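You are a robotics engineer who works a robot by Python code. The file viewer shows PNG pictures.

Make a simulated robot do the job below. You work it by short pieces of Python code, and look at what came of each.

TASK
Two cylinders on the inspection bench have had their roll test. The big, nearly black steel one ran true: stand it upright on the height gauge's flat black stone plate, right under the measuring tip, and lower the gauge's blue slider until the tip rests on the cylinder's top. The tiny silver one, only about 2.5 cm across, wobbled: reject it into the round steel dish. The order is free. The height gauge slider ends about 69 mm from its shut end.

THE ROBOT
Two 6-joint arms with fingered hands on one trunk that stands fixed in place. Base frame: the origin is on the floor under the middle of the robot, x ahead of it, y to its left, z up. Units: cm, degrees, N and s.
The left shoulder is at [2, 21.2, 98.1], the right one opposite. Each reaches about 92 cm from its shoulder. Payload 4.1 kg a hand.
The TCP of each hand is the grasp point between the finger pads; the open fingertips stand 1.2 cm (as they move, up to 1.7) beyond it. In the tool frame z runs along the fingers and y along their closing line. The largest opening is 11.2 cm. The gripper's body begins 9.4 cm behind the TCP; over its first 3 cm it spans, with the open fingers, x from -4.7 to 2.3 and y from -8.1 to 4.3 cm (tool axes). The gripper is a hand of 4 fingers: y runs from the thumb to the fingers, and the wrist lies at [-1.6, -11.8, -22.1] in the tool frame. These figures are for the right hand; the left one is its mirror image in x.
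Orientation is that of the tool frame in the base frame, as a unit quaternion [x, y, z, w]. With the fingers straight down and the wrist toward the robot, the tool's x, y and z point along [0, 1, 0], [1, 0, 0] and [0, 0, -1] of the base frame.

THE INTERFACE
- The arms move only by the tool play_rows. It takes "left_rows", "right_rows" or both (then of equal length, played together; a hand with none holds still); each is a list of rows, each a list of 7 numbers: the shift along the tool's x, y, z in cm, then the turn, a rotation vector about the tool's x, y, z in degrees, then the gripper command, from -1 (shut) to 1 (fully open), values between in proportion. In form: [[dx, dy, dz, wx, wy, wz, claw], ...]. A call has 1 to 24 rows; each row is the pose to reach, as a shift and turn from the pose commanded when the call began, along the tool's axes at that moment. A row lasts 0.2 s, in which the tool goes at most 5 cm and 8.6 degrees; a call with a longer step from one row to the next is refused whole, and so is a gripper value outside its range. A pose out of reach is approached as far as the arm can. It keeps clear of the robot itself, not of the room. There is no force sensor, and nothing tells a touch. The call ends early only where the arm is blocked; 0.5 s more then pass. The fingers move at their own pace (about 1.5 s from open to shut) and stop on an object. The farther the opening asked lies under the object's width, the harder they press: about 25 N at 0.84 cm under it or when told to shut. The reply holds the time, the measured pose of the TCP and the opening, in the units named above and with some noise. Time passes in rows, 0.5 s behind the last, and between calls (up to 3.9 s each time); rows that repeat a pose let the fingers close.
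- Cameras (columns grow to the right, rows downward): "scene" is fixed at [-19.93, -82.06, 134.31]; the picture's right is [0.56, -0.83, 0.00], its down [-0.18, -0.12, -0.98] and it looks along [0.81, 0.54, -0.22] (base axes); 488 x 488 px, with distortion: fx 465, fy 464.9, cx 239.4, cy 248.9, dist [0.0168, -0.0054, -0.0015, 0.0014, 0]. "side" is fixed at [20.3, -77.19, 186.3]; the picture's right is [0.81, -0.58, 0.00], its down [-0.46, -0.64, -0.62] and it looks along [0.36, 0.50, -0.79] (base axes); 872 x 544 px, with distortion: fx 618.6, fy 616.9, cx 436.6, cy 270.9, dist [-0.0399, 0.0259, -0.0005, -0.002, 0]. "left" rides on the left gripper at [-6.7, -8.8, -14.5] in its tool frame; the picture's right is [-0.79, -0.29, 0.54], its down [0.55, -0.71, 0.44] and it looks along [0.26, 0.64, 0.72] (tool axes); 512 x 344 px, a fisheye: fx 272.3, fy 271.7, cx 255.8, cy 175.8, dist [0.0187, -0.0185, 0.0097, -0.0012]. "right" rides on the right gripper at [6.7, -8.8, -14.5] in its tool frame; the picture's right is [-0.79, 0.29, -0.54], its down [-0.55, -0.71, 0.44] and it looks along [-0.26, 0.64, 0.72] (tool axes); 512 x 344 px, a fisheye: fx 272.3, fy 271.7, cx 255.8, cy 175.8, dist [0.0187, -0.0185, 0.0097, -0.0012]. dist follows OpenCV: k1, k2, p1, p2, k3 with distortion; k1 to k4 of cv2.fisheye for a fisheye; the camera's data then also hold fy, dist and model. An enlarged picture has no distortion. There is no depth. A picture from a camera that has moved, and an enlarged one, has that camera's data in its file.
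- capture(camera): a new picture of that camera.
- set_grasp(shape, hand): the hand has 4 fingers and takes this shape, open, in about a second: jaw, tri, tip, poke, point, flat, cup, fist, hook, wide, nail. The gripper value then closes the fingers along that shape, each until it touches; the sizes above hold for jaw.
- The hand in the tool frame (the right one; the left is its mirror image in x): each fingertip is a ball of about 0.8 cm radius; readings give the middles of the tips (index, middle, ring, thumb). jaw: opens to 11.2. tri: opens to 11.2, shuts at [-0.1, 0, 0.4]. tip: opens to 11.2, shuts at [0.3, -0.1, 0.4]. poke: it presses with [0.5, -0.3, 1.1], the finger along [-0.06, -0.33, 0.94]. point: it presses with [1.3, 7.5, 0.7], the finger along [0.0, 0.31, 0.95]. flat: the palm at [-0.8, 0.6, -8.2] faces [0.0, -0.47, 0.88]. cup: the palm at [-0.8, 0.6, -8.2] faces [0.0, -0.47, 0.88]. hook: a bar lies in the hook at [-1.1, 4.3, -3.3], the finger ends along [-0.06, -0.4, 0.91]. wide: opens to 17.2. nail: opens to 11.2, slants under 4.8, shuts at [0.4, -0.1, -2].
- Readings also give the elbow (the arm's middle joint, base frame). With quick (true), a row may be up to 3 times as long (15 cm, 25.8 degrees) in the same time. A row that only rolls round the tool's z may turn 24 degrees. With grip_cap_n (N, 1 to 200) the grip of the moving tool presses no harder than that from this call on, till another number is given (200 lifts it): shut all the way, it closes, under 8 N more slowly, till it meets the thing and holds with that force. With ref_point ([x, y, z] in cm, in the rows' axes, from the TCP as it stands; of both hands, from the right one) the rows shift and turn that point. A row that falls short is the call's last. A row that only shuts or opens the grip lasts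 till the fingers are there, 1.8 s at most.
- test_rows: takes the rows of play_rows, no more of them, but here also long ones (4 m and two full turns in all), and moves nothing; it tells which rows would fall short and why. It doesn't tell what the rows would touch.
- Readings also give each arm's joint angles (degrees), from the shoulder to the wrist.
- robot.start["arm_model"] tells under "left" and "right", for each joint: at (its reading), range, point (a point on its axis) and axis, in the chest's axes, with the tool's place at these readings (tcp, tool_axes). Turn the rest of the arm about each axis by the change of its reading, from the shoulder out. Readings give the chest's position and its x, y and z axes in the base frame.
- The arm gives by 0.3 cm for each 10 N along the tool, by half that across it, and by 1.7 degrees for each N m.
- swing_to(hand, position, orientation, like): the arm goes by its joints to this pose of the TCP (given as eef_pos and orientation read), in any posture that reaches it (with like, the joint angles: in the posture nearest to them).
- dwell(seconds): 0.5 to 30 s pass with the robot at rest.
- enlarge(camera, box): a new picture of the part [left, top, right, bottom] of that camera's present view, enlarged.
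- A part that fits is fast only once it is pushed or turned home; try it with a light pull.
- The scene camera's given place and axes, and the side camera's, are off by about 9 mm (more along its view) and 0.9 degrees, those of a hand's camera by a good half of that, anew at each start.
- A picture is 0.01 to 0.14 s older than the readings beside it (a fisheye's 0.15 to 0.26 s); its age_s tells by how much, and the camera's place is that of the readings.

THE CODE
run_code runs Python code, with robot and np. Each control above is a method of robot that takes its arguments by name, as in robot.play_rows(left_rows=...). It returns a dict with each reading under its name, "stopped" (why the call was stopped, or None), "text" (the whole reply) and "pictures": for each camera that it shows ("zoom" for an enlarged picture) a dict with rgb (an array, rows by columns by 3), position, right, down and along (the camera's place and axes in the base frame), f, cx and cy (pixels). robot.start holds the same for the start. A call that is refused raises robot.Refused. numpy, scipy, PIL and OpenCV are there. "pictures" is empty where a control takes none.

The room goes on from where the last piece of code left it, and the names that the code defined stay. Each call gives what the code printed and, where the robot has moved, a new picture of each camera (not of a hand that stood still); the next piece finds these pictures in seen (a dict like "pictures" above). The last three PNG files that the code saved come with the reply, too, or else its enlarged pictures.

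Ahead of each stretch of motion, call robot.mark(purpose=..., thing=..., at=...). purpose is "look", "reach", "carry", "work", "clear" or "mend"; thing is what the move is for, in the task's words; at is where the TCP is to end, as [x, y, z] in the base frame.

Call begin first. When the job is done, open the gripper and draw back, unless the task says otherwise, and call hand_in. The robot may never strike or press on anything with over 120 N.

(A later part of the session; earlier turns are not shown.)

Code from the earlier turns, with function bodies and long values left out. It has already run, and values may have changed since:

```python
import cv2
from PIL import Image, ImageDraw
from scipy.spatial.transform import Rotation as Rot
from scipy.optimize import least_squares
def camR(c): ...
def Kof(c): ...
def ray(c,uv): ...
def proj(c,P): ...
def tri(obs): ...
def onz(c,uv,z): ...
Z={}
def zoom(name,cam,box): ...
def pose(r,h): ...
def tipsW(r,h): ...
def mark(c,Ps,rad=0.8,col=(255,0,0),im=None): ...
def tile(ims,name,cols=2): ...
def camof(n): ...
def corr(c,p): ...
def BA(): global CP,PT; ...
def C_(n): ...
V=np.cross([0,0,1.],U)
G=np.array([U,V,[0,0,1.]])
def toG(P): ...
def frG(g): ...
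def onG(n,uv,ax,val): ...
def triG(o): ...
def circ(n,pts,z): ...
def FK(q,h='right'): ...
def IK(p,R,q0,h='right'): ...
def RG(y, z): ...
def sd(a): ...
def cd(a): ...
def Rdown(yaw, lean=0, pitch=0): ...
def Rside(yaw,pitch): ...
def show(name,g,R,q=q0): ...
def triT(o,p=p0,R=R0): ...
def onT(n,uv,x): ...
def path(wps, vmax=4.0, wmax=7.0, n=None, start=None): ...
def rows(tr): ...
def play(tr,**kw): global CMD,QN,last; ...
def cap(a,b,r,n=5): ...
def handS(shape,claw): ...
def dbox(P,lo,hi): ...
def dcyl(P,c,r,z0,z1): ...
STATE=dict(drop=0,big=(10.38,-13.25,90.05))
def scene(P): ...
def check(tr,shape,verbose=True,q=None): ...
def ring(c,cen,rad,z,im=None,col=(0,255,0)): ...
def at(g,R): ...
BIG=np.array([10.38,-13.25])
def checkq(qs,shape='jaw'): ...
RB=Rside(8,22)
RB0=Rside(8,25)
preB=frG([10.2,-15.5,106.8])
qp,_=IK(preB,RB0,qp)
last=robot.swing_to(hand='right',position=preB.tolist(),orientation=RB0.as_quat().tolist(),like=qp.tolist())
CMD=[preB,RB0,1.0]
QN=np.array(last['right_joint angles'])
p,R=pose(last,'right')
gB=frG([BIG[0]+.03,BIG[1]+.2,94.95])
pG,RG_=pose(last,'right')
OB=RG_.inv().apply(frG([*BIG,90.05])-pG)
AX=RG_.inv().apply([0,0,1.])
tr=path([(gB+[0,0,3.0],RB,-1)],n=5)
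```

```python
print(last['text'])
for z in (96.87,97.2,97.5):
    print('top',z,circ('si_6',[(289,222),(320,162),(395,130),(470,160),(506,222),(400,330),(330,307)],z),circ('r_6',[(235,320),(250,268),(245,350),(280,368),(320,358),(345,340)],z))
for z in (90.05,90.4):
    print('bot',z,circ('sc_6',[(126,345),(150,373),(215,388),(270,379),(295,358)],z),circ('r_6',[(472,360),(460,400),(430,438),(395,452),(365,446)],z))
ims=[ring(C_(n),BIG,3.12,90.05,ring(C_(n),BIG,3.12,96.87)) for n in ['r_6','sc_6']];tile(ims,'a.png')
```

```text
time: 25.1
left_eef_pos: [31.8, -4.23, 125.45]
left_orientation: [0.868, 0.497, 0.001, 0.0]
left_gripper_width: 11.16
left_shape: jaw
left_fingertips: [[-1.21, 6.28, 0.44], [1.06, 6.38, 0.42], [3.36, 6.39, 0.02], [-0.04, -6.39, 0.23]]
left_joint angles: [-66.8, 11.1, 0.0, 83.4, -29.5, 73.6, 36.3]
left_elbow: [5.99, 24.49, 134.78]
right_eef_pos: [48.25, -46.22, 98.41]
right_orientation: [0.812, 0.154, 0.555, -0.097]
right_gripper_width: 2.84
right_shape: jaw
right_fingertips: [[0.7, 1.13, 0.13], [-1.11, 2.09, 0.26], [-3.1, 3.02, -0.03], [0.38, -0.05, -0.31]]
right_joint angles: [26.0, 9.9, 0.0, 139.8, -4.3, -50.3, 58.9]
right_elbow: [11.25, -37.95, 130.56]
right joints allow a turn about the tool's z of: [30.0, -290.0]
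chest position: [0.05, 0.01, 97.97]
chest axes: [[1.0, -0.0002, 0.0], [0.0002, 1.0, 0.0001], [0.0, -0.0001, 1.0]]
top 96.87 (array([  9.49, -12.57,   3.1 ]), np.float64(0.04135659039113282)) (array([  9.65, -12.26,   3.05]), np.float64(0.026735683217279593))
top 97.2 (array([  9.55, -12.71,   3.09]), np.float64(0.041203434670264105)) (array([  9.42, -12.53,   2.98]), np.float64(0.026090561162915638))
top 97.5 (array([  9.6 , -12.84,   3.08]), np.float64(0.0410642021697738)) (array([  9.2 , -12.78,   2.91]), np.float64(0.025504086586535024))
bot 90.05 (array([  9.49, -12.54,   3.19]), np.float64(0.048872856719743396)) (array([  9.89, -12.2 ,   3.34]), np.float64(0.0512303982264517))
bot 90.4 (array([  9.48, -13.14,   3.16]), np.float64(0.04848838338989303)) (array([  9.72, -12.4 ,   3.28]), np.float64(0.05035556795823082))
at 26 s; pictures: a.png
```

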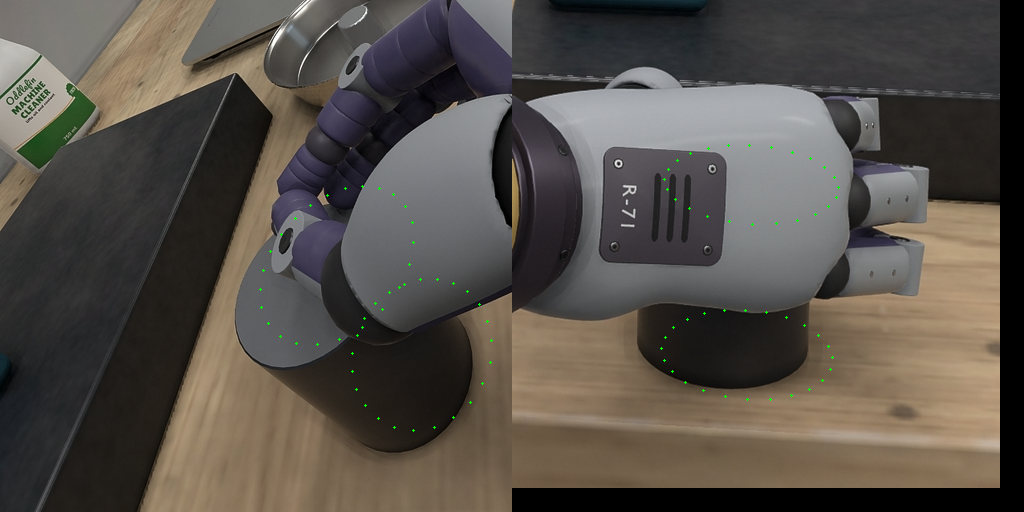

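```python
def onTx(n,uv,x,p,R):
    c=C_(n);o=R.inv().apply(c['position']-p);d=R.inv().apply(ray(c,uv));return o+d*(x-o[0])/d[0]
def rect(n,p,R,x=0.3,s=36,yr=(-9,9),zr=(-14,3)):
    ys=np.arange(yr[0],yr[1],1/s);zs=np.arange(zr[1],zr[0],-1/s);Y,Zz=np.meshgrid(ys,zs)
    uv=proj(C_(n),p+R.apply(np.c_[Y.ravel()*0+x,Y.ravel(),Zz.ravel()])).astype(np.float32).reshape(*Y.shape,2)
    im=Image.fromarray(cv2.remap(Z[n]['rgb'],uv[...,0],uv[...,1],cv2.INTER_LINEAR));d=ImageDraw.Draw(im)
    for y in range(yr[0]+1,yr[1],2):
        for z in range(zr[0],zr[1],2):
            u,v=(y-yr[0])*s,(zr[1]-z)*s;d.ellipse([u-1.5,v-1.5,u+1.5,v+1.5],fill=(255,255,0) if y and z else (255,0,0))
    return im
p6,R6=pose(last,'right')
Z['si_open']=None
tile([rect('si_5',pG,RG_),rect('si_6',p6,R6)],'a.png')
for nm,uv,x in [('thIP',(255,171),.75),('thMCP',(178,252),0),('thbase',(140,368),0),('iMCP',(378,452),1.2),('iPIP',(507,355),2.0),('iDIP',(522,305),1.1),('mPIP',(534,439),-.3),('palm1',(250,387),1),('palm2',(330,402),1),('thenar',(222,320),0)]:
    print(nm,onTx('si_5',uv,x,pG,RG_))
```

```text
thIP [ 0.75 -4.62 -2.06]
thMCP [ 0.   -4.95 -5.54]
thbase [ 0.   -3.51 -9.77]
iMCP [ 1.2   3.34 -8.89]
iPIP [ 2.   4.7 -4.3]
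iDIP [ 1.1   3.99 -1.55]
mPIP [-0.3   6.19 -4.32]
palm1 [ 1.   -0.53 -9.15]
palm2 [ 1.    1.43 -8.13]
thenar [ 0.   -2.66 -6.81]
at 26 s; pictures: a.png
```

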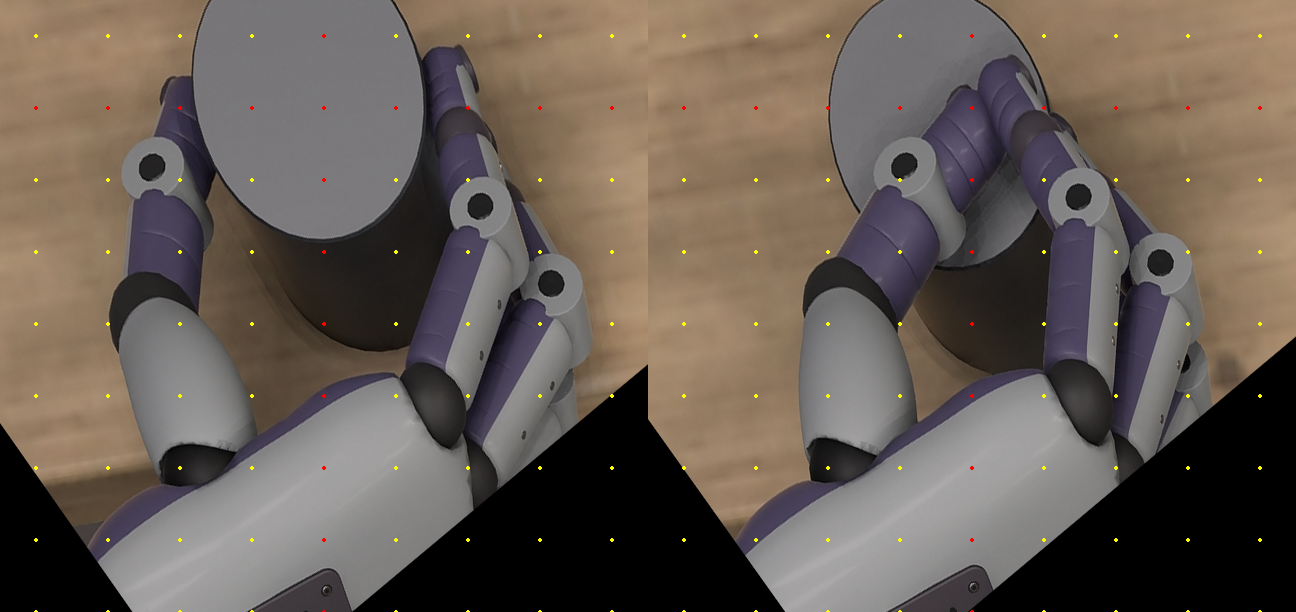

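```python
BIG=np.array([9.49,-12.56]);STATE['big']=(*BIG,90.05)
RB2=Rside(8,8)
def deep(cen,zb,R,d,h=4.62,y=-.1):
    f=G@R.apply([0,0,1]);f[2]=0;f/=np.linalg.norm(f);yy=G@R.apply([0,1,0])
    return frG(np.r_[cen,zb+h]+f*d-y*yy)
g2=deep(BIG,90.05,RB2,4.2)
op=(CMD[0],CMD[1],.9)
tr=[op]+path([(g2,RB2,.9)],start=op,n=7)
check(tr,'jaw');print(robot.test_rows(right_rows=rows(tr))['text'])
```

```text
0 [ 10.4 -13.   98. ] step 0.0 0.0 c0.90 [ 26.  10.   0. 140.  -4. -50.  59.] e0.0 big 1.4
1 [ 10.4 -12.8  97.8] step 0.3 0.7 c0.90 [ 26.  11.   0. 140.  -4. -52.  60.] e0.0 big 1.4
2 [ 10.4 -12.1  97.3] step 0.9 2.2 c0.90 [ 26.  14.   0. 141.  -5. -56.  61.] e0.0 big 1.2
3 [ 10.3 -11.1  96.6] step 1.2 2.9 c0.90 [ 26.  17.   0. 141.  -6. -62.  63.] e0.0 big 1.0
4 [ 10.3 -10.2  95.9] step 1.2 2.9 c0.90 [ 26.  21.   0. 141.  -7. -68.  65.] e0.0 big 0.7
5 [10.2 -9.2 95.2] step 1.2 2.9 c0.90 [ 25.  25.   0. 141.  -8. -73.  66.] e0.0 big 0.4
6 [10.2 -8.6 94.8] step 0.7 1.7 c0.90 [ 25.  27.   0. 140.  -8. -77.  67.] e0.0 big 0.2
7 [10.2 -8.4 94.7] step 0.2 0.6 c0.90 [ 25.  28.   0. 140.  -8. -78.  68.] e0.0 big 0.1
{'bench': (0.4, 7), 'plate': (6.5, 7), 'big': (0.1, 7)}
every row is in reach
right fingertips at the last pose, as now bent (base frame): [[52.7, -44.3, 95.3], [52.9, -45.0, 93.5], [52.3, -45.3, 91.7], [51.8, -43.7, 95.0]]
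at 28 s; pictures: scene, side
```

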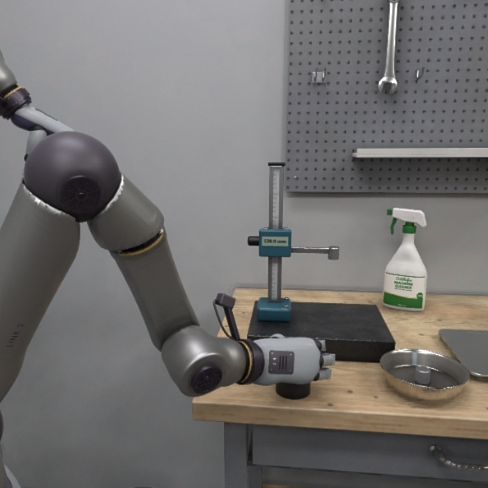

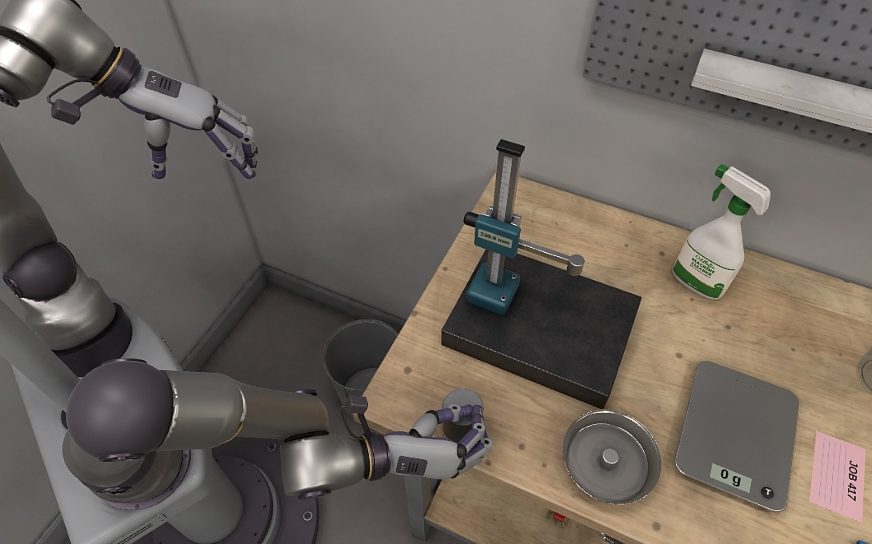

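```python
robot.mark(purpose='mend',thing='big black steel cylinder',at=g2.round(1).tolist())
play(tr)
zoom('r_7','right',[180,130,400,344]);zoom('sc_7','scene',[240,320,350,430]);zoom('si_7','side',[385,360,545,460])
p7,R7=pose(last,'right');rect('si_7',p7,R7,x=1.5).save('a.png')
```

```text
stopped None t 31.0 G [10.28 -8.42 94.57] err [ 0.1  -0.01 -0.1 ] rot [-0.18 -0.02  0.06] w 10.5 q [ 25.3  27.5   0.  140.3  -8.2 -77.3  67.6]
tips [[1.2, 5.96, 0.44], [-1.07, 6.12, 0.37], [-3.44, 6.09, -0.01], [-0.02, -6.14, 0.32]] 
 [[16.26 -8.64 95.7 ]
 [16.37 -9.05 93.46]
 [16.24 -9.76 91.17]
 [ 4.24 -7.26 94.5 ]]
at 31 s; pictures: scene, right, side, a.png
```

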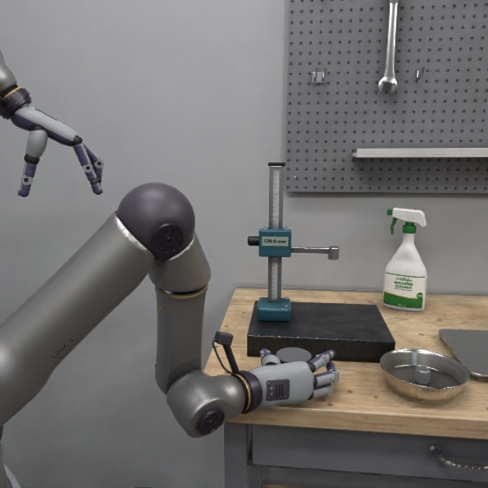

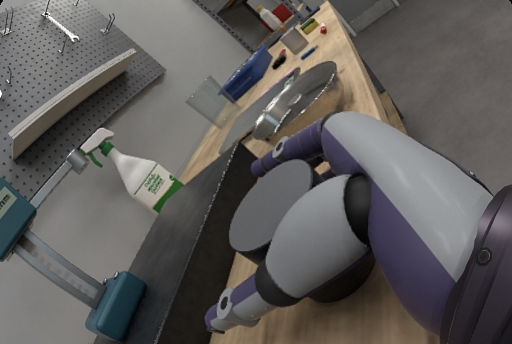

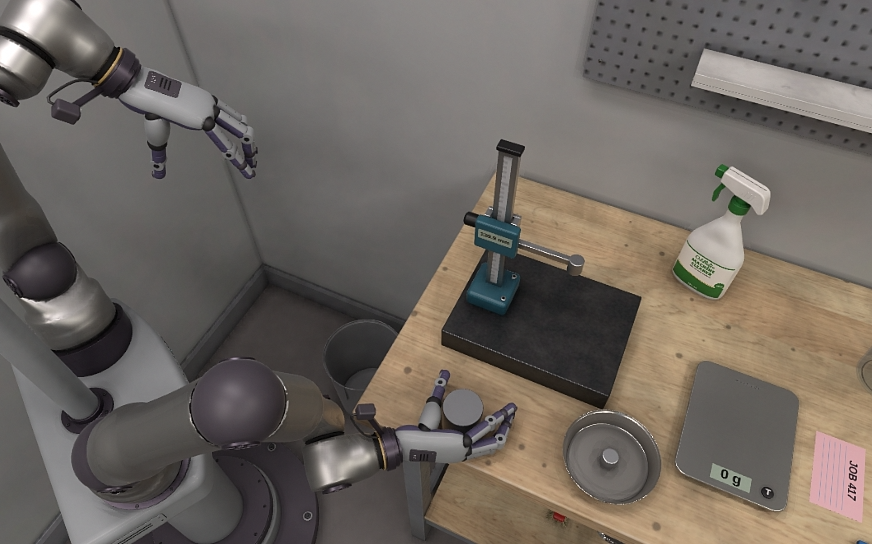

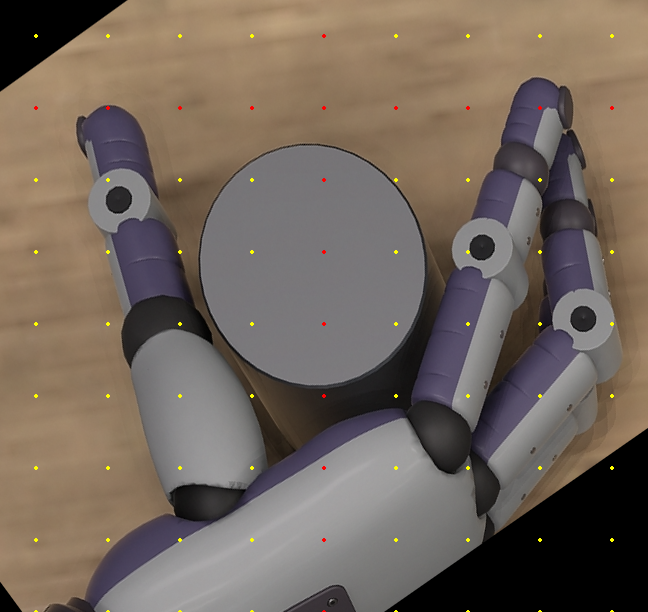

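```python
g2b=g2+RB2.apply([0,-.15,.2])+[0,0,.05]
robot.mark(purpose='reach',thing='big black steel cylinder',at=g2b.round(1).tolist())
play([(g2b,RB2,.7),(g2b,RB2,-1)],grip_cap_n=200);print(last['text'][-300:])
zoom('si_8','side',[385,360,545,460])
p8,R8=pose(last,'right');rect('si_8',p8,R8,x=1.5).save('a.png')
```

```text
stopped None t 34.3 G [10.01 -8.18 94.8 ] err [-0.04  0.02  0.11] rot [-0.12  0.15  0.2 ] w 3.08 q [ 24.9  27.6   0.  140.2  -7.8 -77.2  67.5]
tips [[0.83, 2.62, 0.54], [-1.15, 1.26, 0.49], [-2.97, 2.26, 0.02], [0.04, -3.02, 0.28]] 
 [[12.7  -7.89 95.54]
 [11.3  -8.03 93.59]
 [12.19 -8.88 91.85]
 [ 7.06 -7.49 94.81]]
, 2.26, 0.02], [0.04, -3.02, 0.28]]
right_joint angles: [24.9, 27.6, 0.0, 140.2, -7.8, -77.2, 67.5]
right_elbow: [20.43, -39.77, 124.59]
right joints allow a turn about the tool's z of: [60.0, -270.0]
chest position: [0.05, 0.02, 97.97]
chest axes: [[1.0, 0.0, 0.0], [0.0, 1.0, 0.0], [0.0, 0.0, 1.0]]
at 34 s; pictures: scene, right, side, a.png
```

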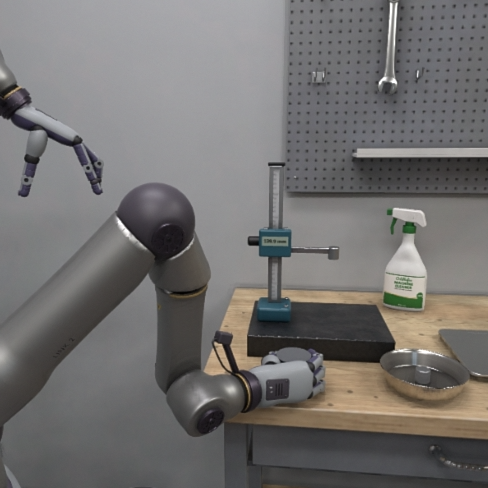

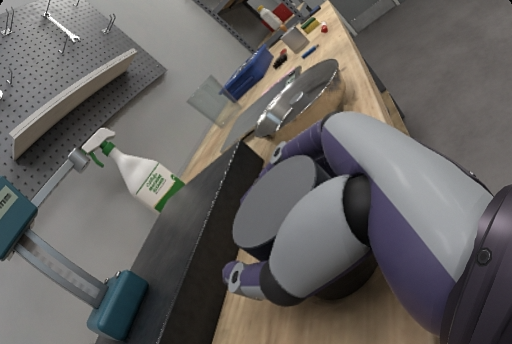

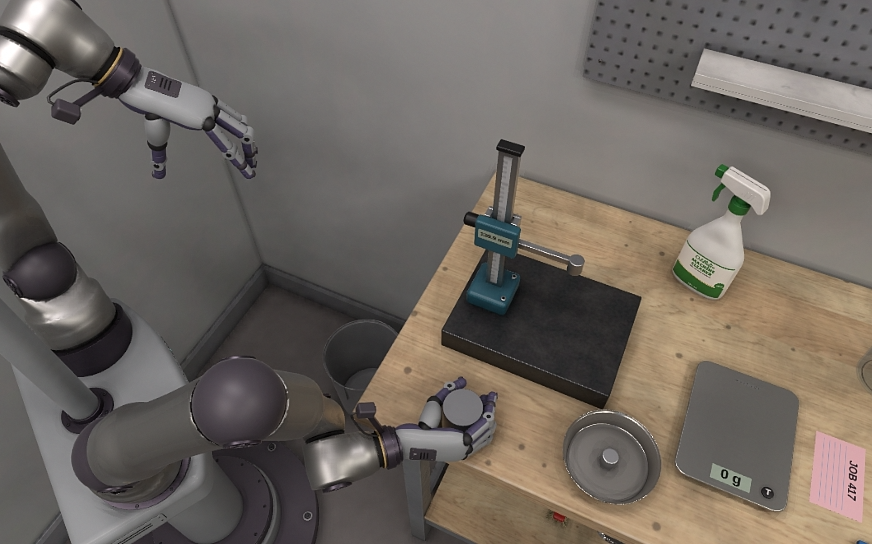

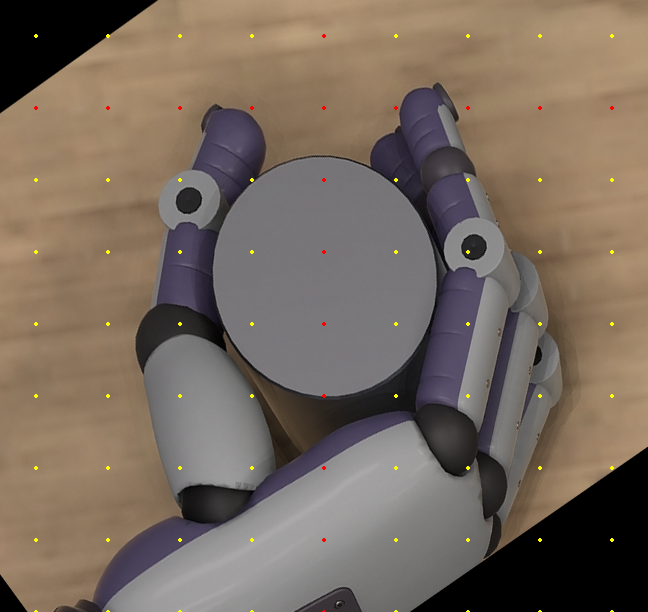

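```python
def fitell(n,seed,z,rad=3.12):
    # fit the top face's outline (grey face against dark side) around a seed centre
    c=C_(n);g=cv2.GaussianBlur(Z[n]['rgb'].astype(np.float32),(0,0),1.0);pts=[]
    for a in np.linspace(0,2*np.pi,72,endpoint=False):
        rs=np.linspace(rad-1.2,rad+1.2,97);uv=proj(c,frG(np.c_[seed[0]+rs*np.cos(a),seed[1]+rs*np.sin(a),rs*0+z])).astype(np.float32)
        col=cv2.remap(g,uv[None,:,0].copy(),uv[None,:,1].copy(),cv2.INTER_LINEAR)[0];d=np.linalg.norm(col-col[0],axis=1)
        k=np.argmax(d>22)
        if k>0: pts.append(uv[k])
    return np.array(pts)
def topfit(ns,seed,z):
    pts={n:fitell(n,seed,z) for n in ns}
    def f(x): return np.concatenate([[np.linalg.norm(onG(n,tuple(uv),2,x[2])[:2]-x[:2])-x[3] for uv in pts[n]] for n in ns]+[[(x[3]-3.09)*(3 if len(ns)>1 else 0),(x[2]-z)*(1e-3 if len(ns)>1 else 10)]])
    s=least_squares(f,[*seed,z,3.1],loss='cauchy',f_scale=.03);return s.x,np.median(np.abs(s.fun))
print(topfit(['si_8'],BIG,96.87))
robot.mark(purpose='carry',thing='big black steel cylinder',at=deep([17.93,11],94.72,Rside(0,8),4.4).round(1).tolist())
play(path([(g2b+[0,0,1.5],RB2,-1)],n=5))
zoom('si_9','side',[385,360,545,460]);zoom('sc_9','scene',[240,320,350,430]);zoom('r_9','right',[200,130,400,330])
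print(topfit(['si_9'],BIG,98.2))
```

```text
(array([  9.41, -12.53,  96.87,   3.09]), np.float64(0.006526059853063426))
stopped None t 35.9 G [ 9.98 -8.19 96.17] err [-0.07  0.01 -0.02] rot [ 0.46 -0.14  0.14] w 2.64 q [ 24.   25.5   0.  140.2  -7.2 -75.6  67.9]
tips [[0.65, 1.58, 0.21], [-1.11, 0.73, 0.17], [-2.99, 1.83, -0.11], [-0.36, -1.98, 0.02]] 
 [[11.59 -8.11 96.79]
 [10.71 -8.27 95.05]
 [11.73 -8.94 93.22]
 [ 8.02 -7.94 95.81]]
(array([  9.3 , -12.95,  98.2 ,   2.93]), np.float64(0.04688695143058985))
at 36 s; pictures: scene, right, side, 076_zoom.png, 077_zoom.png, 078_zoom.png
```

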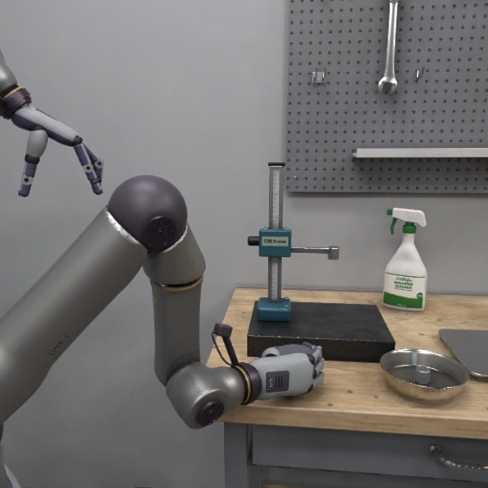

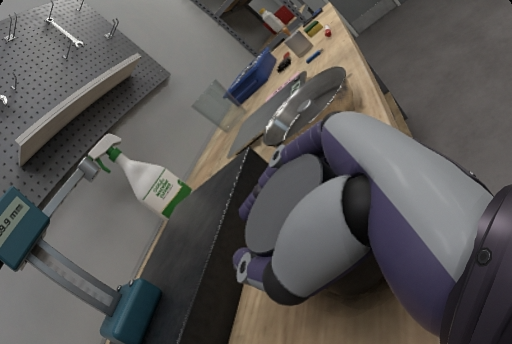

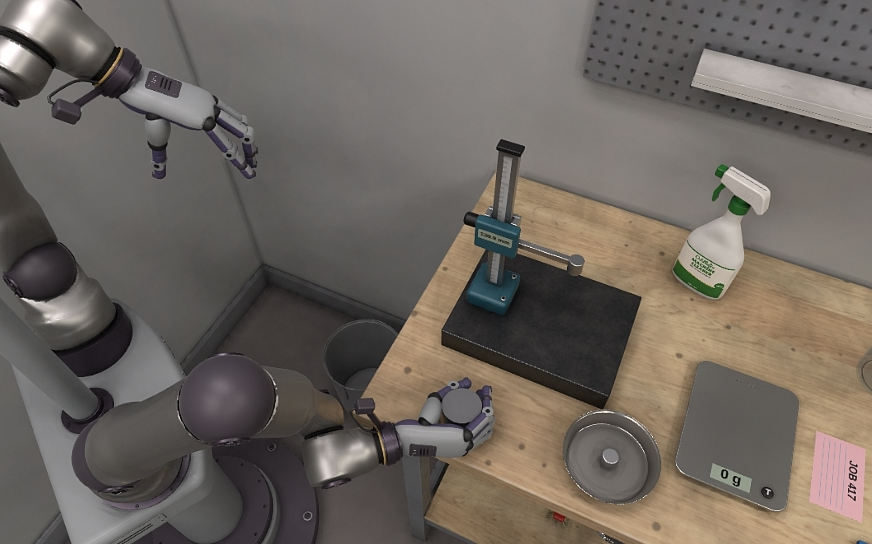

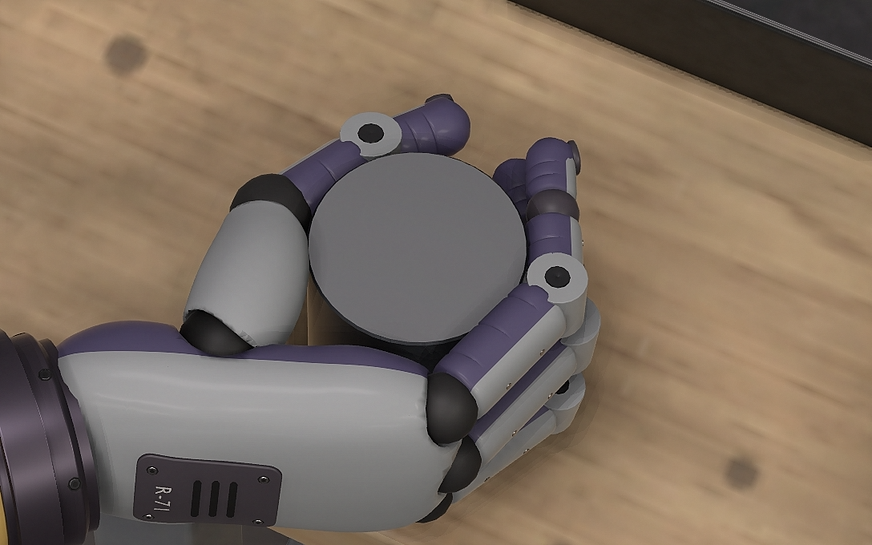

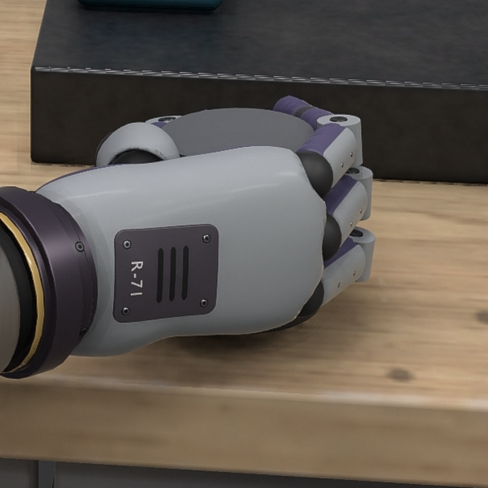

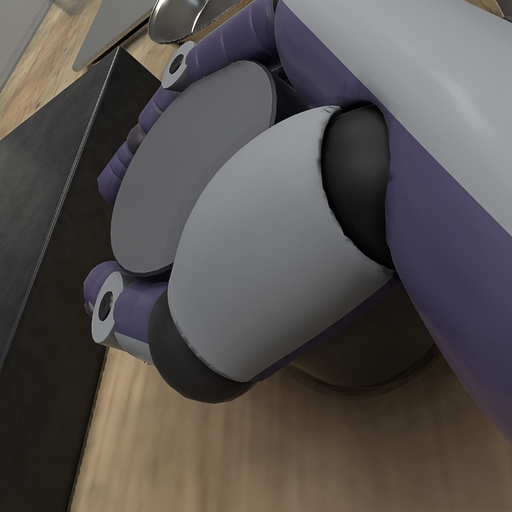

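```python
def cylfit(top,bot,x0,off=None):
    off=off or {}
    def f(x):
        c=np.array(x[:3]);a=np.array([np.tan(np.radians(x[3])),np.tan(np.radians(x[4])),1]);a/=np.linalg.norm(a);r=[]
        for D,cc,rad in ((top,c,3.10),(bot,c-a*6.82,3.12)):
            e1=np.cross(a,[0,1,0]);e1/=np.linalg.norm(e1);e2=np.cross(a,e1);t=np.linspace(0,2*np.pi,720)
            P=cc+rad*(np.outer(np.cos(t),e1)+np.outer(np.sin(t),e2))
            for n,pts in D.items():
                cam=C_(n);Q=P+np.array(off.get(camof(n),[0,0,0]))-toG(cam['position'])
                for uv in pts:
                    d=G@ray(cam,uv);cr=np.cross(Q,d);k=np.argmin(np.linalg.norm(cr,axis=1))
                    nn=np.cross(P[(k+1)%719]-P[k-1],d);nn/=np.linalg.norm(nn);r.append(Q[k]@nn)
        return np.array(r)
    s=least_squares(f,x0,loss='soft_l1',f_scale=.03,diff_step=1e-4);x=s.x
    a=np.array([np.tan(np.radians(x[3])),np.tan(np.radians(x[4])),1]);a/=np.linalg.norm(a);b=x[:3]-a*6.82
    print('top',x[:3],'tilt u,v',x[3:],'bottom',b,'lowest %.2f'%(b[2]-3.12*np.hypot(a[0],a[1])),'res %.3f'%np.abs(s.fun).mean());return x
# hand camera offset from the earlier standing view
print(circ('r_6',[(235,320),(250,268),(245,350),(280,368),(320,358),(345,340)],96.87))
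OFF={'right':[.17,.26,0]}
cylfit({'si_9':[(309,245),(330,183),(412,153),(490,180),(526,245),(425,342),(345,315)],'sc_9':[(240,108),(200,113),(285,115),(313,131)],'r_9':[(111,225),(130,160),(180,95),(240,61),(272,95),(135,272)]},{'r_9':[(300,372),(350,390),(400,380),(430,352)]},[9.4,-12.4,97.5,0,5],OFF)
cylfit({'si_9':[(309,245),(330,183),(412,153),(490,180),(526,245),(425,342),(345,315)],'sc_9':[(240,108),(200,113),(285,115),(313,131)]},{},[9.4,-12.4,97.5,0,5],OFF)
zoom('r_9b','right',[300,240,400,320]);zoom('sc_9b','scene',[262,365,322,415]);
```

```text
(array([  9.65, -12.26,   3.05]), np.float64(0.026735683217279593))
top [  9.32 -12.85  98.02] tilt u,v [-0.27  6.39] bottom [  9.35 -13.61  91.24] lowest 90.90 res 0.068
top [  9.35 -12.86  98.05] tilt u,v [-1.79  6.61] bottom [  9.56 -13.65  91.28] lowest 90.91 res 0.028
at 36 s; pictures: 080_zoom.png, 081_zoom.png
```

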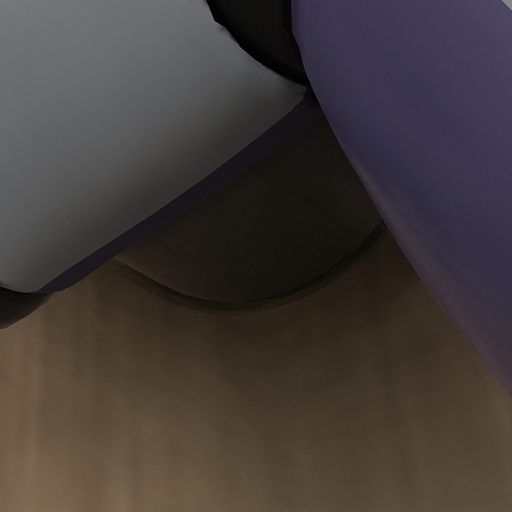

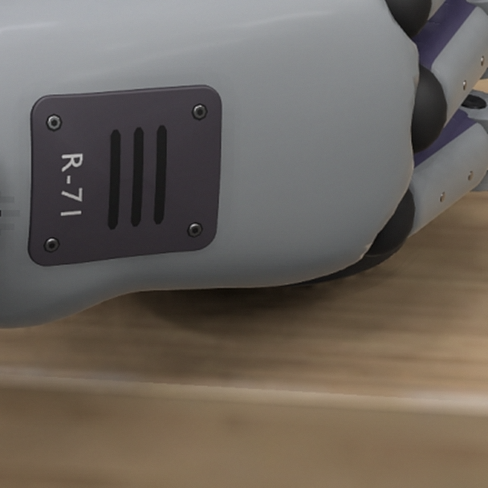

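```python
zoom('si_10','side',[385,360,545,460])
print('picture change',np.abs(Z['si_10']['rgb'].astype(float)-Z['si_9']['rgb']).mean(),topfit(['si_10'],BIG,98.2))
p9,R9=pose(last,'right');OB=R9.inv().apply(frG([9.45,-13.63,91.26])-p9);OT=R9.inv().apply(frG([9.34,-12.86,98.04])-p9);print(OB,OT)
def atB(g,R): return frG(g)-R.apply(OB)
RP=Rside(-6,4)
Rm1=Rside(6,6);Rm2=Rside(0,4.5)
wp=[(atB([9.8,-13.2,95.3],Rm1),Rm1,-1),(atB([12.5,-7,97.3],Rm2),Rm2,-1),(atB([17.2,5,97.2],RP),RP,-1),(atB([17.93,10.85,96.0],RP),RP,-1)]
tr=path(wp,vmax=2.5)
STATE['big']=(100,100,0)
q=check(tr+[(atB([17.93,10.85,94.85],RP),RP,-1)],'jaw')
print(robot.test_rows(right_rows=rows(tr))['text'])
# wrist housing axis at the placing pose
def jaxis(q,i):
    a=FK(q)[1];q2=np.array(q,float);q2[i]+=1;v=(FK(q2)[1]*a.inv()).as_rotvec();return v/np.linalg.norm(v)
print('wrist',toG(FK(q)[2][5]),G@jaxis(q,5),'now',toG(FK(QN)[2][5]),G@jaxis(QN,5))
print([toG(p+R.apply(OB)).round(1).tolist() for p,R,_ in tr])
```

```text
picture change 0.8158242852734057 (array([  9.3 , -12.95,  98.2 ,   2.93]), np.float64(0.047199099704158476))
[-5.58  0.21 -4.77] [ 1.24  0.   -4.92]
0 [10.1 -8.2 97. ] step 0.8 0.4 c-1.00 [ 24.  24.   0. 140.  -7. -74.  68.] e0.0 bench 2.9
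1 [10.1 -8.1 99.1] step 2.1 1.3 c-1.00 [ 23.  21.   0. 140.  -8. -71.  69.] e0.0 bench 5.0
2 [ 10.2  -7.6 100.8] step 1.7 1.8 c-1.00 [ 23.  19.   0. 138. -10. -68.  71.] e0.0 bench 6.6
3 [ 11.   -5.6 101.8] step 2.4 2.4 c-1.00 [ 22.  19.   0. 134. -12. -64.  72.] e0.0 plate 6.4
4 [ 12.   -2.7 102.4] step 3.1 2.4 c-1.00 [ 21.  21.   0. 129. -13. -60.  74.] e0.0 plate 4.8
5 [ 12.8  -0.3 102.5] step 2.5 1.7 c-1.00 [ 20.  24.   0. 124. -15. -58.  75.] e0.0 plate 4.1
6 [ 13.7   2.  102.5] step 2.5 1.7 c-1.00 [ 20.  26.   0. 119. -16. -55.  77.] e0.0 plate 3.9
7 [ 14.6   4.4 102.5] step 2.5 1.5 c-1.00 [ 19.  29.   0. 114. -18. -53.  78.] e0.0 plate 3.5
8 [ 15.4   6.8 102.5] step 2.5 1.2 c-1.00 [ 18.  32.   0. 109. -19. -50.  79.] e0.0 plate 3.4
9 [ 16.2   9.2 102.4] step 2.5 0.6 c-1.00 [ 17.  35.   0. 103. -19. -47.  80.] e0.0 plate 3.4
10 [ 16.8  11.5 102.3] step 2.4 0.1 c-1.00 [ 15.  37.   0.  98. -18. -45.  80.] e0.0 plate 3.2
11 [ 17.1  14.  101.8] step 2.5 0.0 c-1.00 [ 14.  41.   0.  93. -16. -43.  79.] e0.0 plate 2.7
12 [ 17.2  15.5 101.4] step 1.5 0.0 c-1.00 [ 13.  43.   0.  90. -15. -41.  79.] e0.0 plate 2.2
13 [ 17.2  16.  101.2] step 0.5 0.0 c-1.00 [ 13.  43.   0.  89. -15. -41.  78.] e0.0 plate 2.0
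14 [ 17.2  16.  100.1] step 1.1 0.0 c-1.00 [ 13.  44.   0.  89. -15. -42.  78.] e0.0 plate 0.9
{'bench': (2.9, 0), 'plate': (0.9, 14), 'base': (3.3, 14), 'col': (4.9, 13), 'box': (6.6, 13), 'sleeve': (7.9, 11), 'arm': (6.1, 10), 'tip': (4.4, 10)}
every row is in reach
right fingertips at the last pose, as now bent (base frame): [[77.9, -38.9, 101.9], [77.3, -38.2, 100.1], [77.6, -39.4, 98.3], [75.6, -36.1, 100.9]]
wrist [ 7.74 -7.36 99.98] [-0.84  0.52  0.16] now [ -4.68 -28.47  97.46] [-0.65  0.7   0.3 ]
[[9.5, -13.6, 92.1], [9.6, -13.4, 94.1], [9.9, -12.9, 95.7], [10.9, -10.8, 96.7], [12.1, -7.9, 97.3], [13.1, -5.5, 97.3], [14.2, -3.2, 97.3], [15.2, -0.8, 97.3], [16.1, 1.7, 97.2], [16.9, 4.1, 97.2], [17.5, 6.4, 97.1], [17.8, 8.9, 96.5], [17.9, 10.4, 96.1], [17.9, 10.8, 96.0]]
at 36 s; pictures: scene, side, 082_zoom.png
```

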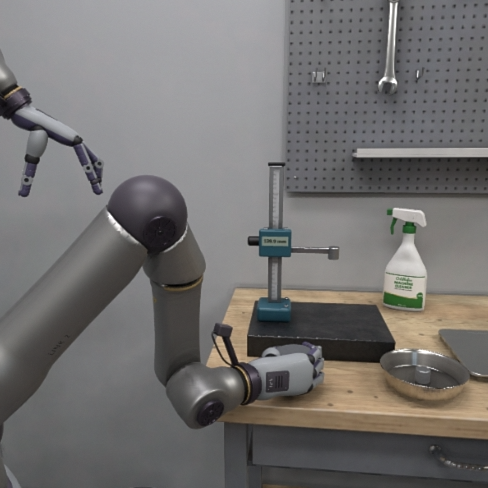

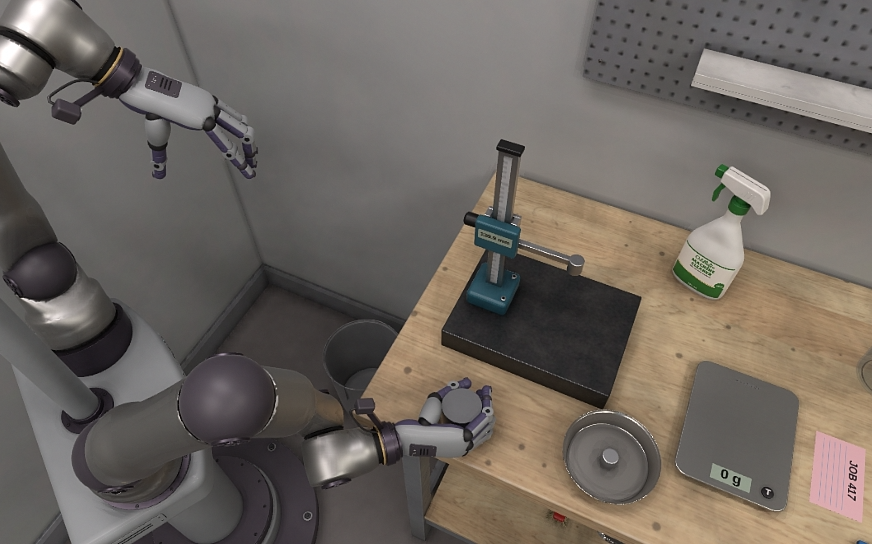

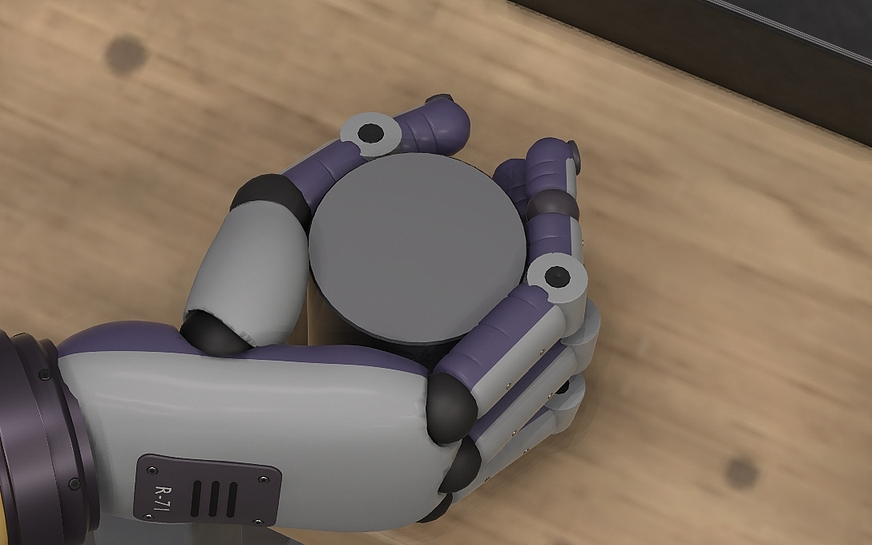

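```python
wp=[(atB([9.8,-13.0,95.0],Rm1),Rm1,-1),(atB([12.5,-6.5,96.9],Rm2),Rm2,-1),(atB([17.2,5,96.8],RP),RP,-1),(atB([17.93,10.85,95.9],RP),RP,-1)]
tr=path(wp,vmax=2.2)
check(tr,'jaw',False)
print([toG(p+R.apply(OB)).round(1).tolist() for p,R,_ in tr])
robot.mark(purpose='carry',thing='big black steel cylinder',at=atB([17.93,10.85,94.85],RP).round(1).tolist())
play(tr)
zoom('si_11','side',[480,260,640,360]);zoom('sc_11','scene',[275,245,385,355]);zoom('r_11','right',[200,130,400,330]);
```

```text
{'bench': (2.8, 0), 'plate': (1.9, 15), 'base': (3.8, 15), 'col': (4.9, 15), 'box': (6.6, 15), 'arm': (6.4, 11), 'tip': (4.7, 12)}
[[9.5, -13.6, 91.9], [9.6, -13.4, 93.7], [9.8, -12.9, 95.1], [10.4, -11.5, 96.0], [11.4, -9.2, 96.6], [12.3, -6.9, 96.9], [13.2, -4.9, 96.9], [14.1, -2.9, 96.9], [15.0, -0.9, 96.9], [15.8, 1.1, 96.8], [16.6, 3.1, 96.8], [17.2, 5.1, 96.8], [17.6, 7.1, 96.6], [17.8, 9.2, 96.2], [17.9, 10.4, 96.0], [17.9, 10.8, 95.9]]
stopped None t 40.1 G [ 17.17  15.94 101.12] err [-0.02 -0.01 -0.02] rot [-0.2   0.19 -0.11] w 2.64 q [ 12.5  43.1   0.   89.2 -14.6 -40.7  78.3]
tips [[0.65, 1.58, 0.21], [-1.11, 0.73, 0.17], [-3.07, 1.87, -0.04], [-0.3, -1.9, -0.05]] 
 [[ 18.71  16.36 101.75]
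 [ 17.88  16.11 100.  ]
 [ 19.04  15.87  98.05]
 [ 15.28  15.68 100.83]]
at 40 s; pictures: scene, right, side, 086_zoom.png, 087_zoom.png, 088_zoom.png
```

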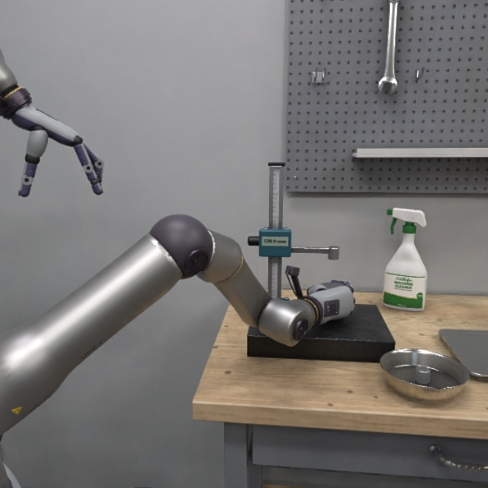

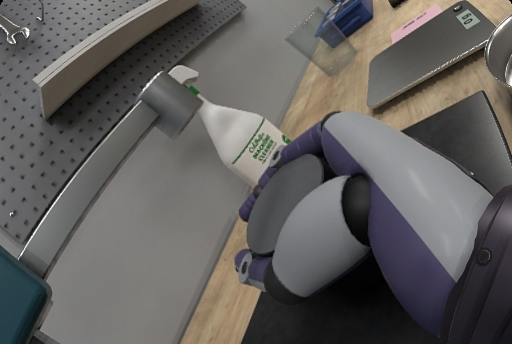

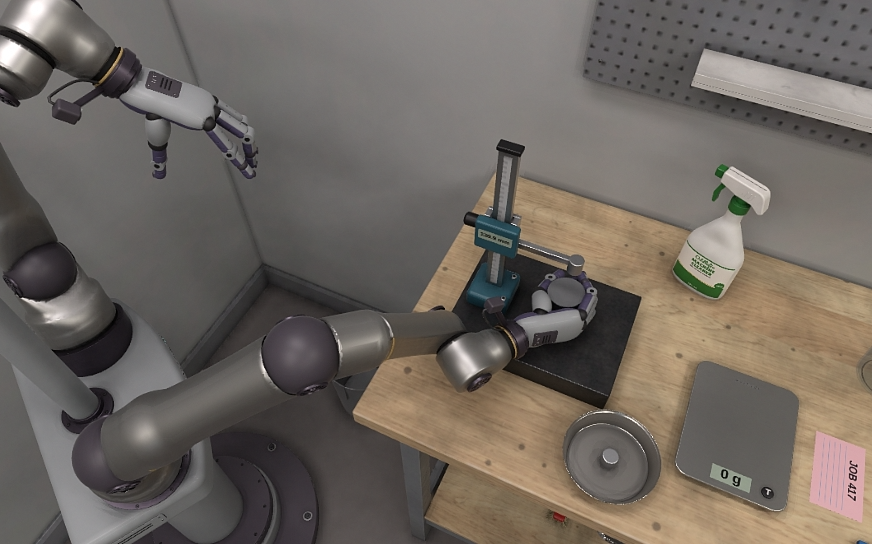

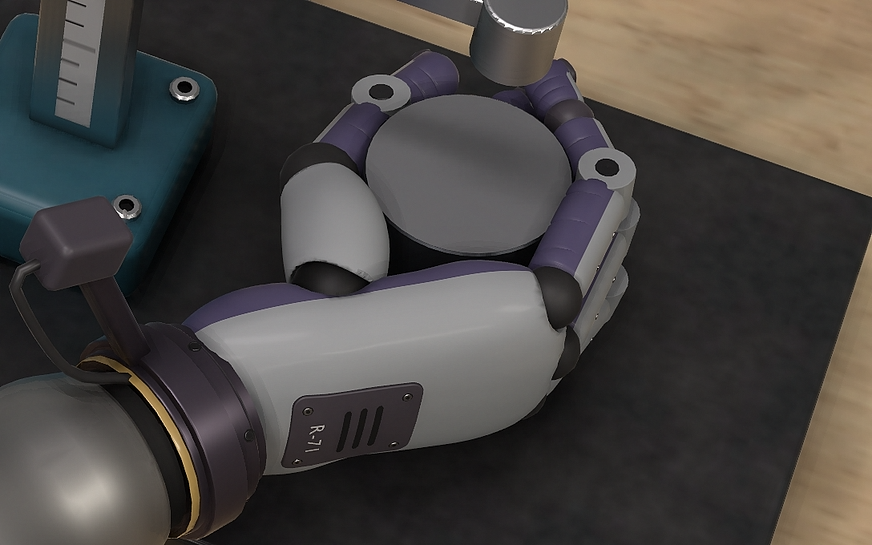

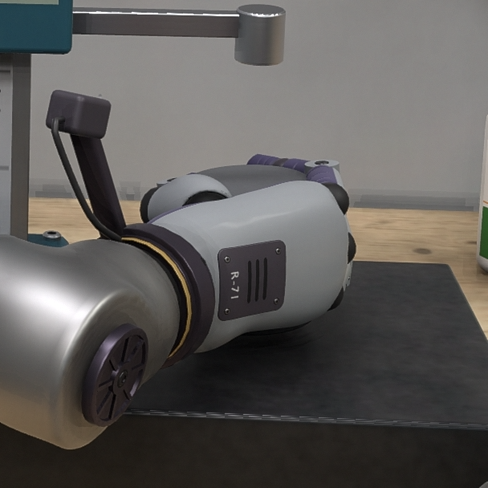

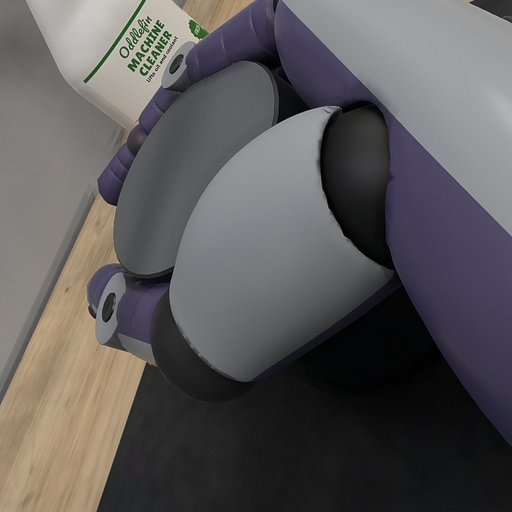

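```python
p,R=pose(last,'right');print('pred top',toG(p+R.apply(OT)),'bottom',toG(p+R.apply(OB)))
x=cylfit({'si_11':[(367,160),(395,112),(460,95),(530,114),(571,180),(545,230),(480,253),(405,230)],'sc_11':[(250,165),(215,168),(290,169),(305,176)]},{},[17.9,11.2,102.7,0,3])
print(circ('si_11',[(367,160),(395,112),(460,95),(530,114),(571,180),(545,230),(480,253),(405,230)],102.65))
im=ring(C_('si_11'),(17.93,11),3.1,102.65);im=ring(C_('si_11'),(17.93,11),1.2,108.72,im,(255,0,0));im.save('a.png')
```

```text
pred top [ 17.67  11.15 102.71] bottom [17.89 10.82 95.9 ]
top [ 17.62  11.16 102.48] tilt u,v [-3.56  1.63] bottom [18.04 10.97 95.67] lowest 95.46 res 0.020
(array([17.65, 11.02,  3.03]), np.float64(0.09722240810341498))
at 40 s; pictures: a.png
```

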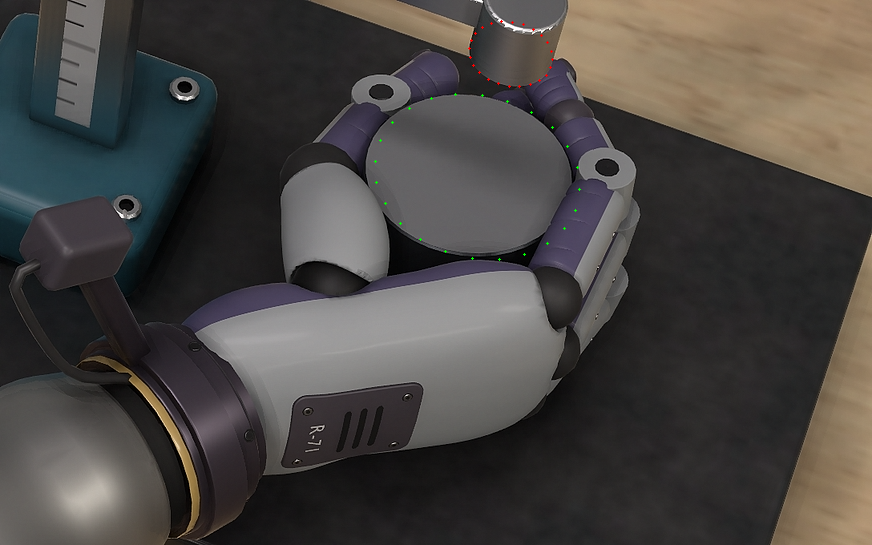

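```python
OB=R.inv().apply(frG([17.97,10.92,95.76])-p)
RP2=Rot.from_rotvec(V*np.radians(2.0))*Rside(-6,3)
pd=atB([17.93,11.0,94.70],RP2)
tr=path([(pd,RP2,-1)],n=5);check(tr,'jaw',False)
print('axis',G@RP2.apply(R.inv().apply(G.T@np.array([-.047,.038,1]))))
robot.mark(purpose='carry',thing='big black steel cylinder',at=pd.round(1).tolist())
play(tr)
robot.mark(purpose='clear',thing='big black steel cylinder',at=pd.round(1).tolist())
play([(pd,RP2,.65)])
zoom('si_12','side',[490,250,650,350]);zoom('sc_12','scene',[275,245,385,355]);
print(topfit(['si_12'],(17.93,11),101.57))
```

```text
{'bench': (4.0, 4), 'plate': (0.8, 4), 'base': (3.5, 4), 'col': (4.9, 0), 'box': (6.6, 0), 'arm': (7.0, 0), 'tip': (5.2, 0)}
axis [-0.01  0.02  1.  ]
stopped None t 41.4 G [ 17.41  15.91 100.6 ] err [0.11 0.   0.41] rot [-0.11 -0.22  0.11] w 2.64 q [ 13.1  44.    0.   89.  -15.5 -41.4  80.9]
tips [[0.81, 1.59, 0.16], [-1.11, 0.73, 0.17], [-3.0, 1.87, -0.13], [-0.24, -1.94, 0.04]] 
 [[ 19.    16.28 101.35]
 [ 18.09  16.1   99.46]
 [ 19.21  15.82  97.55]
 [ 15.47  15.73 100.42]]
stopped None t 43.8 G [ 17.38  15.89 100.07] err [ 0.08 -0.02 -0.12] rot [0.15 0.22 0.09] w 9.19 q [ 13.2  44.5   0.   89.  -15.6 -41.9  81.3]
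tips [[1.12, 5.44, 0.34], [-1.15, 5.31, 0.34], [-3.25, 5.41, -0.02], [-0.05, -5.44, 0.34]] 
 [[ 22.79  16.87 100.96]
 [ 22.58  16.74  98.7 ]
 [ 22.65  16.29  96.62]
 [ 11.94  15.65 100.21]]
(array([ 18.11,  11.25, 101.57,   3.1 ]), np.float64(0.008833381838665))
at 44 s; pictures: scene, right, side, 092_zoom.png, 093_zoom.png
```

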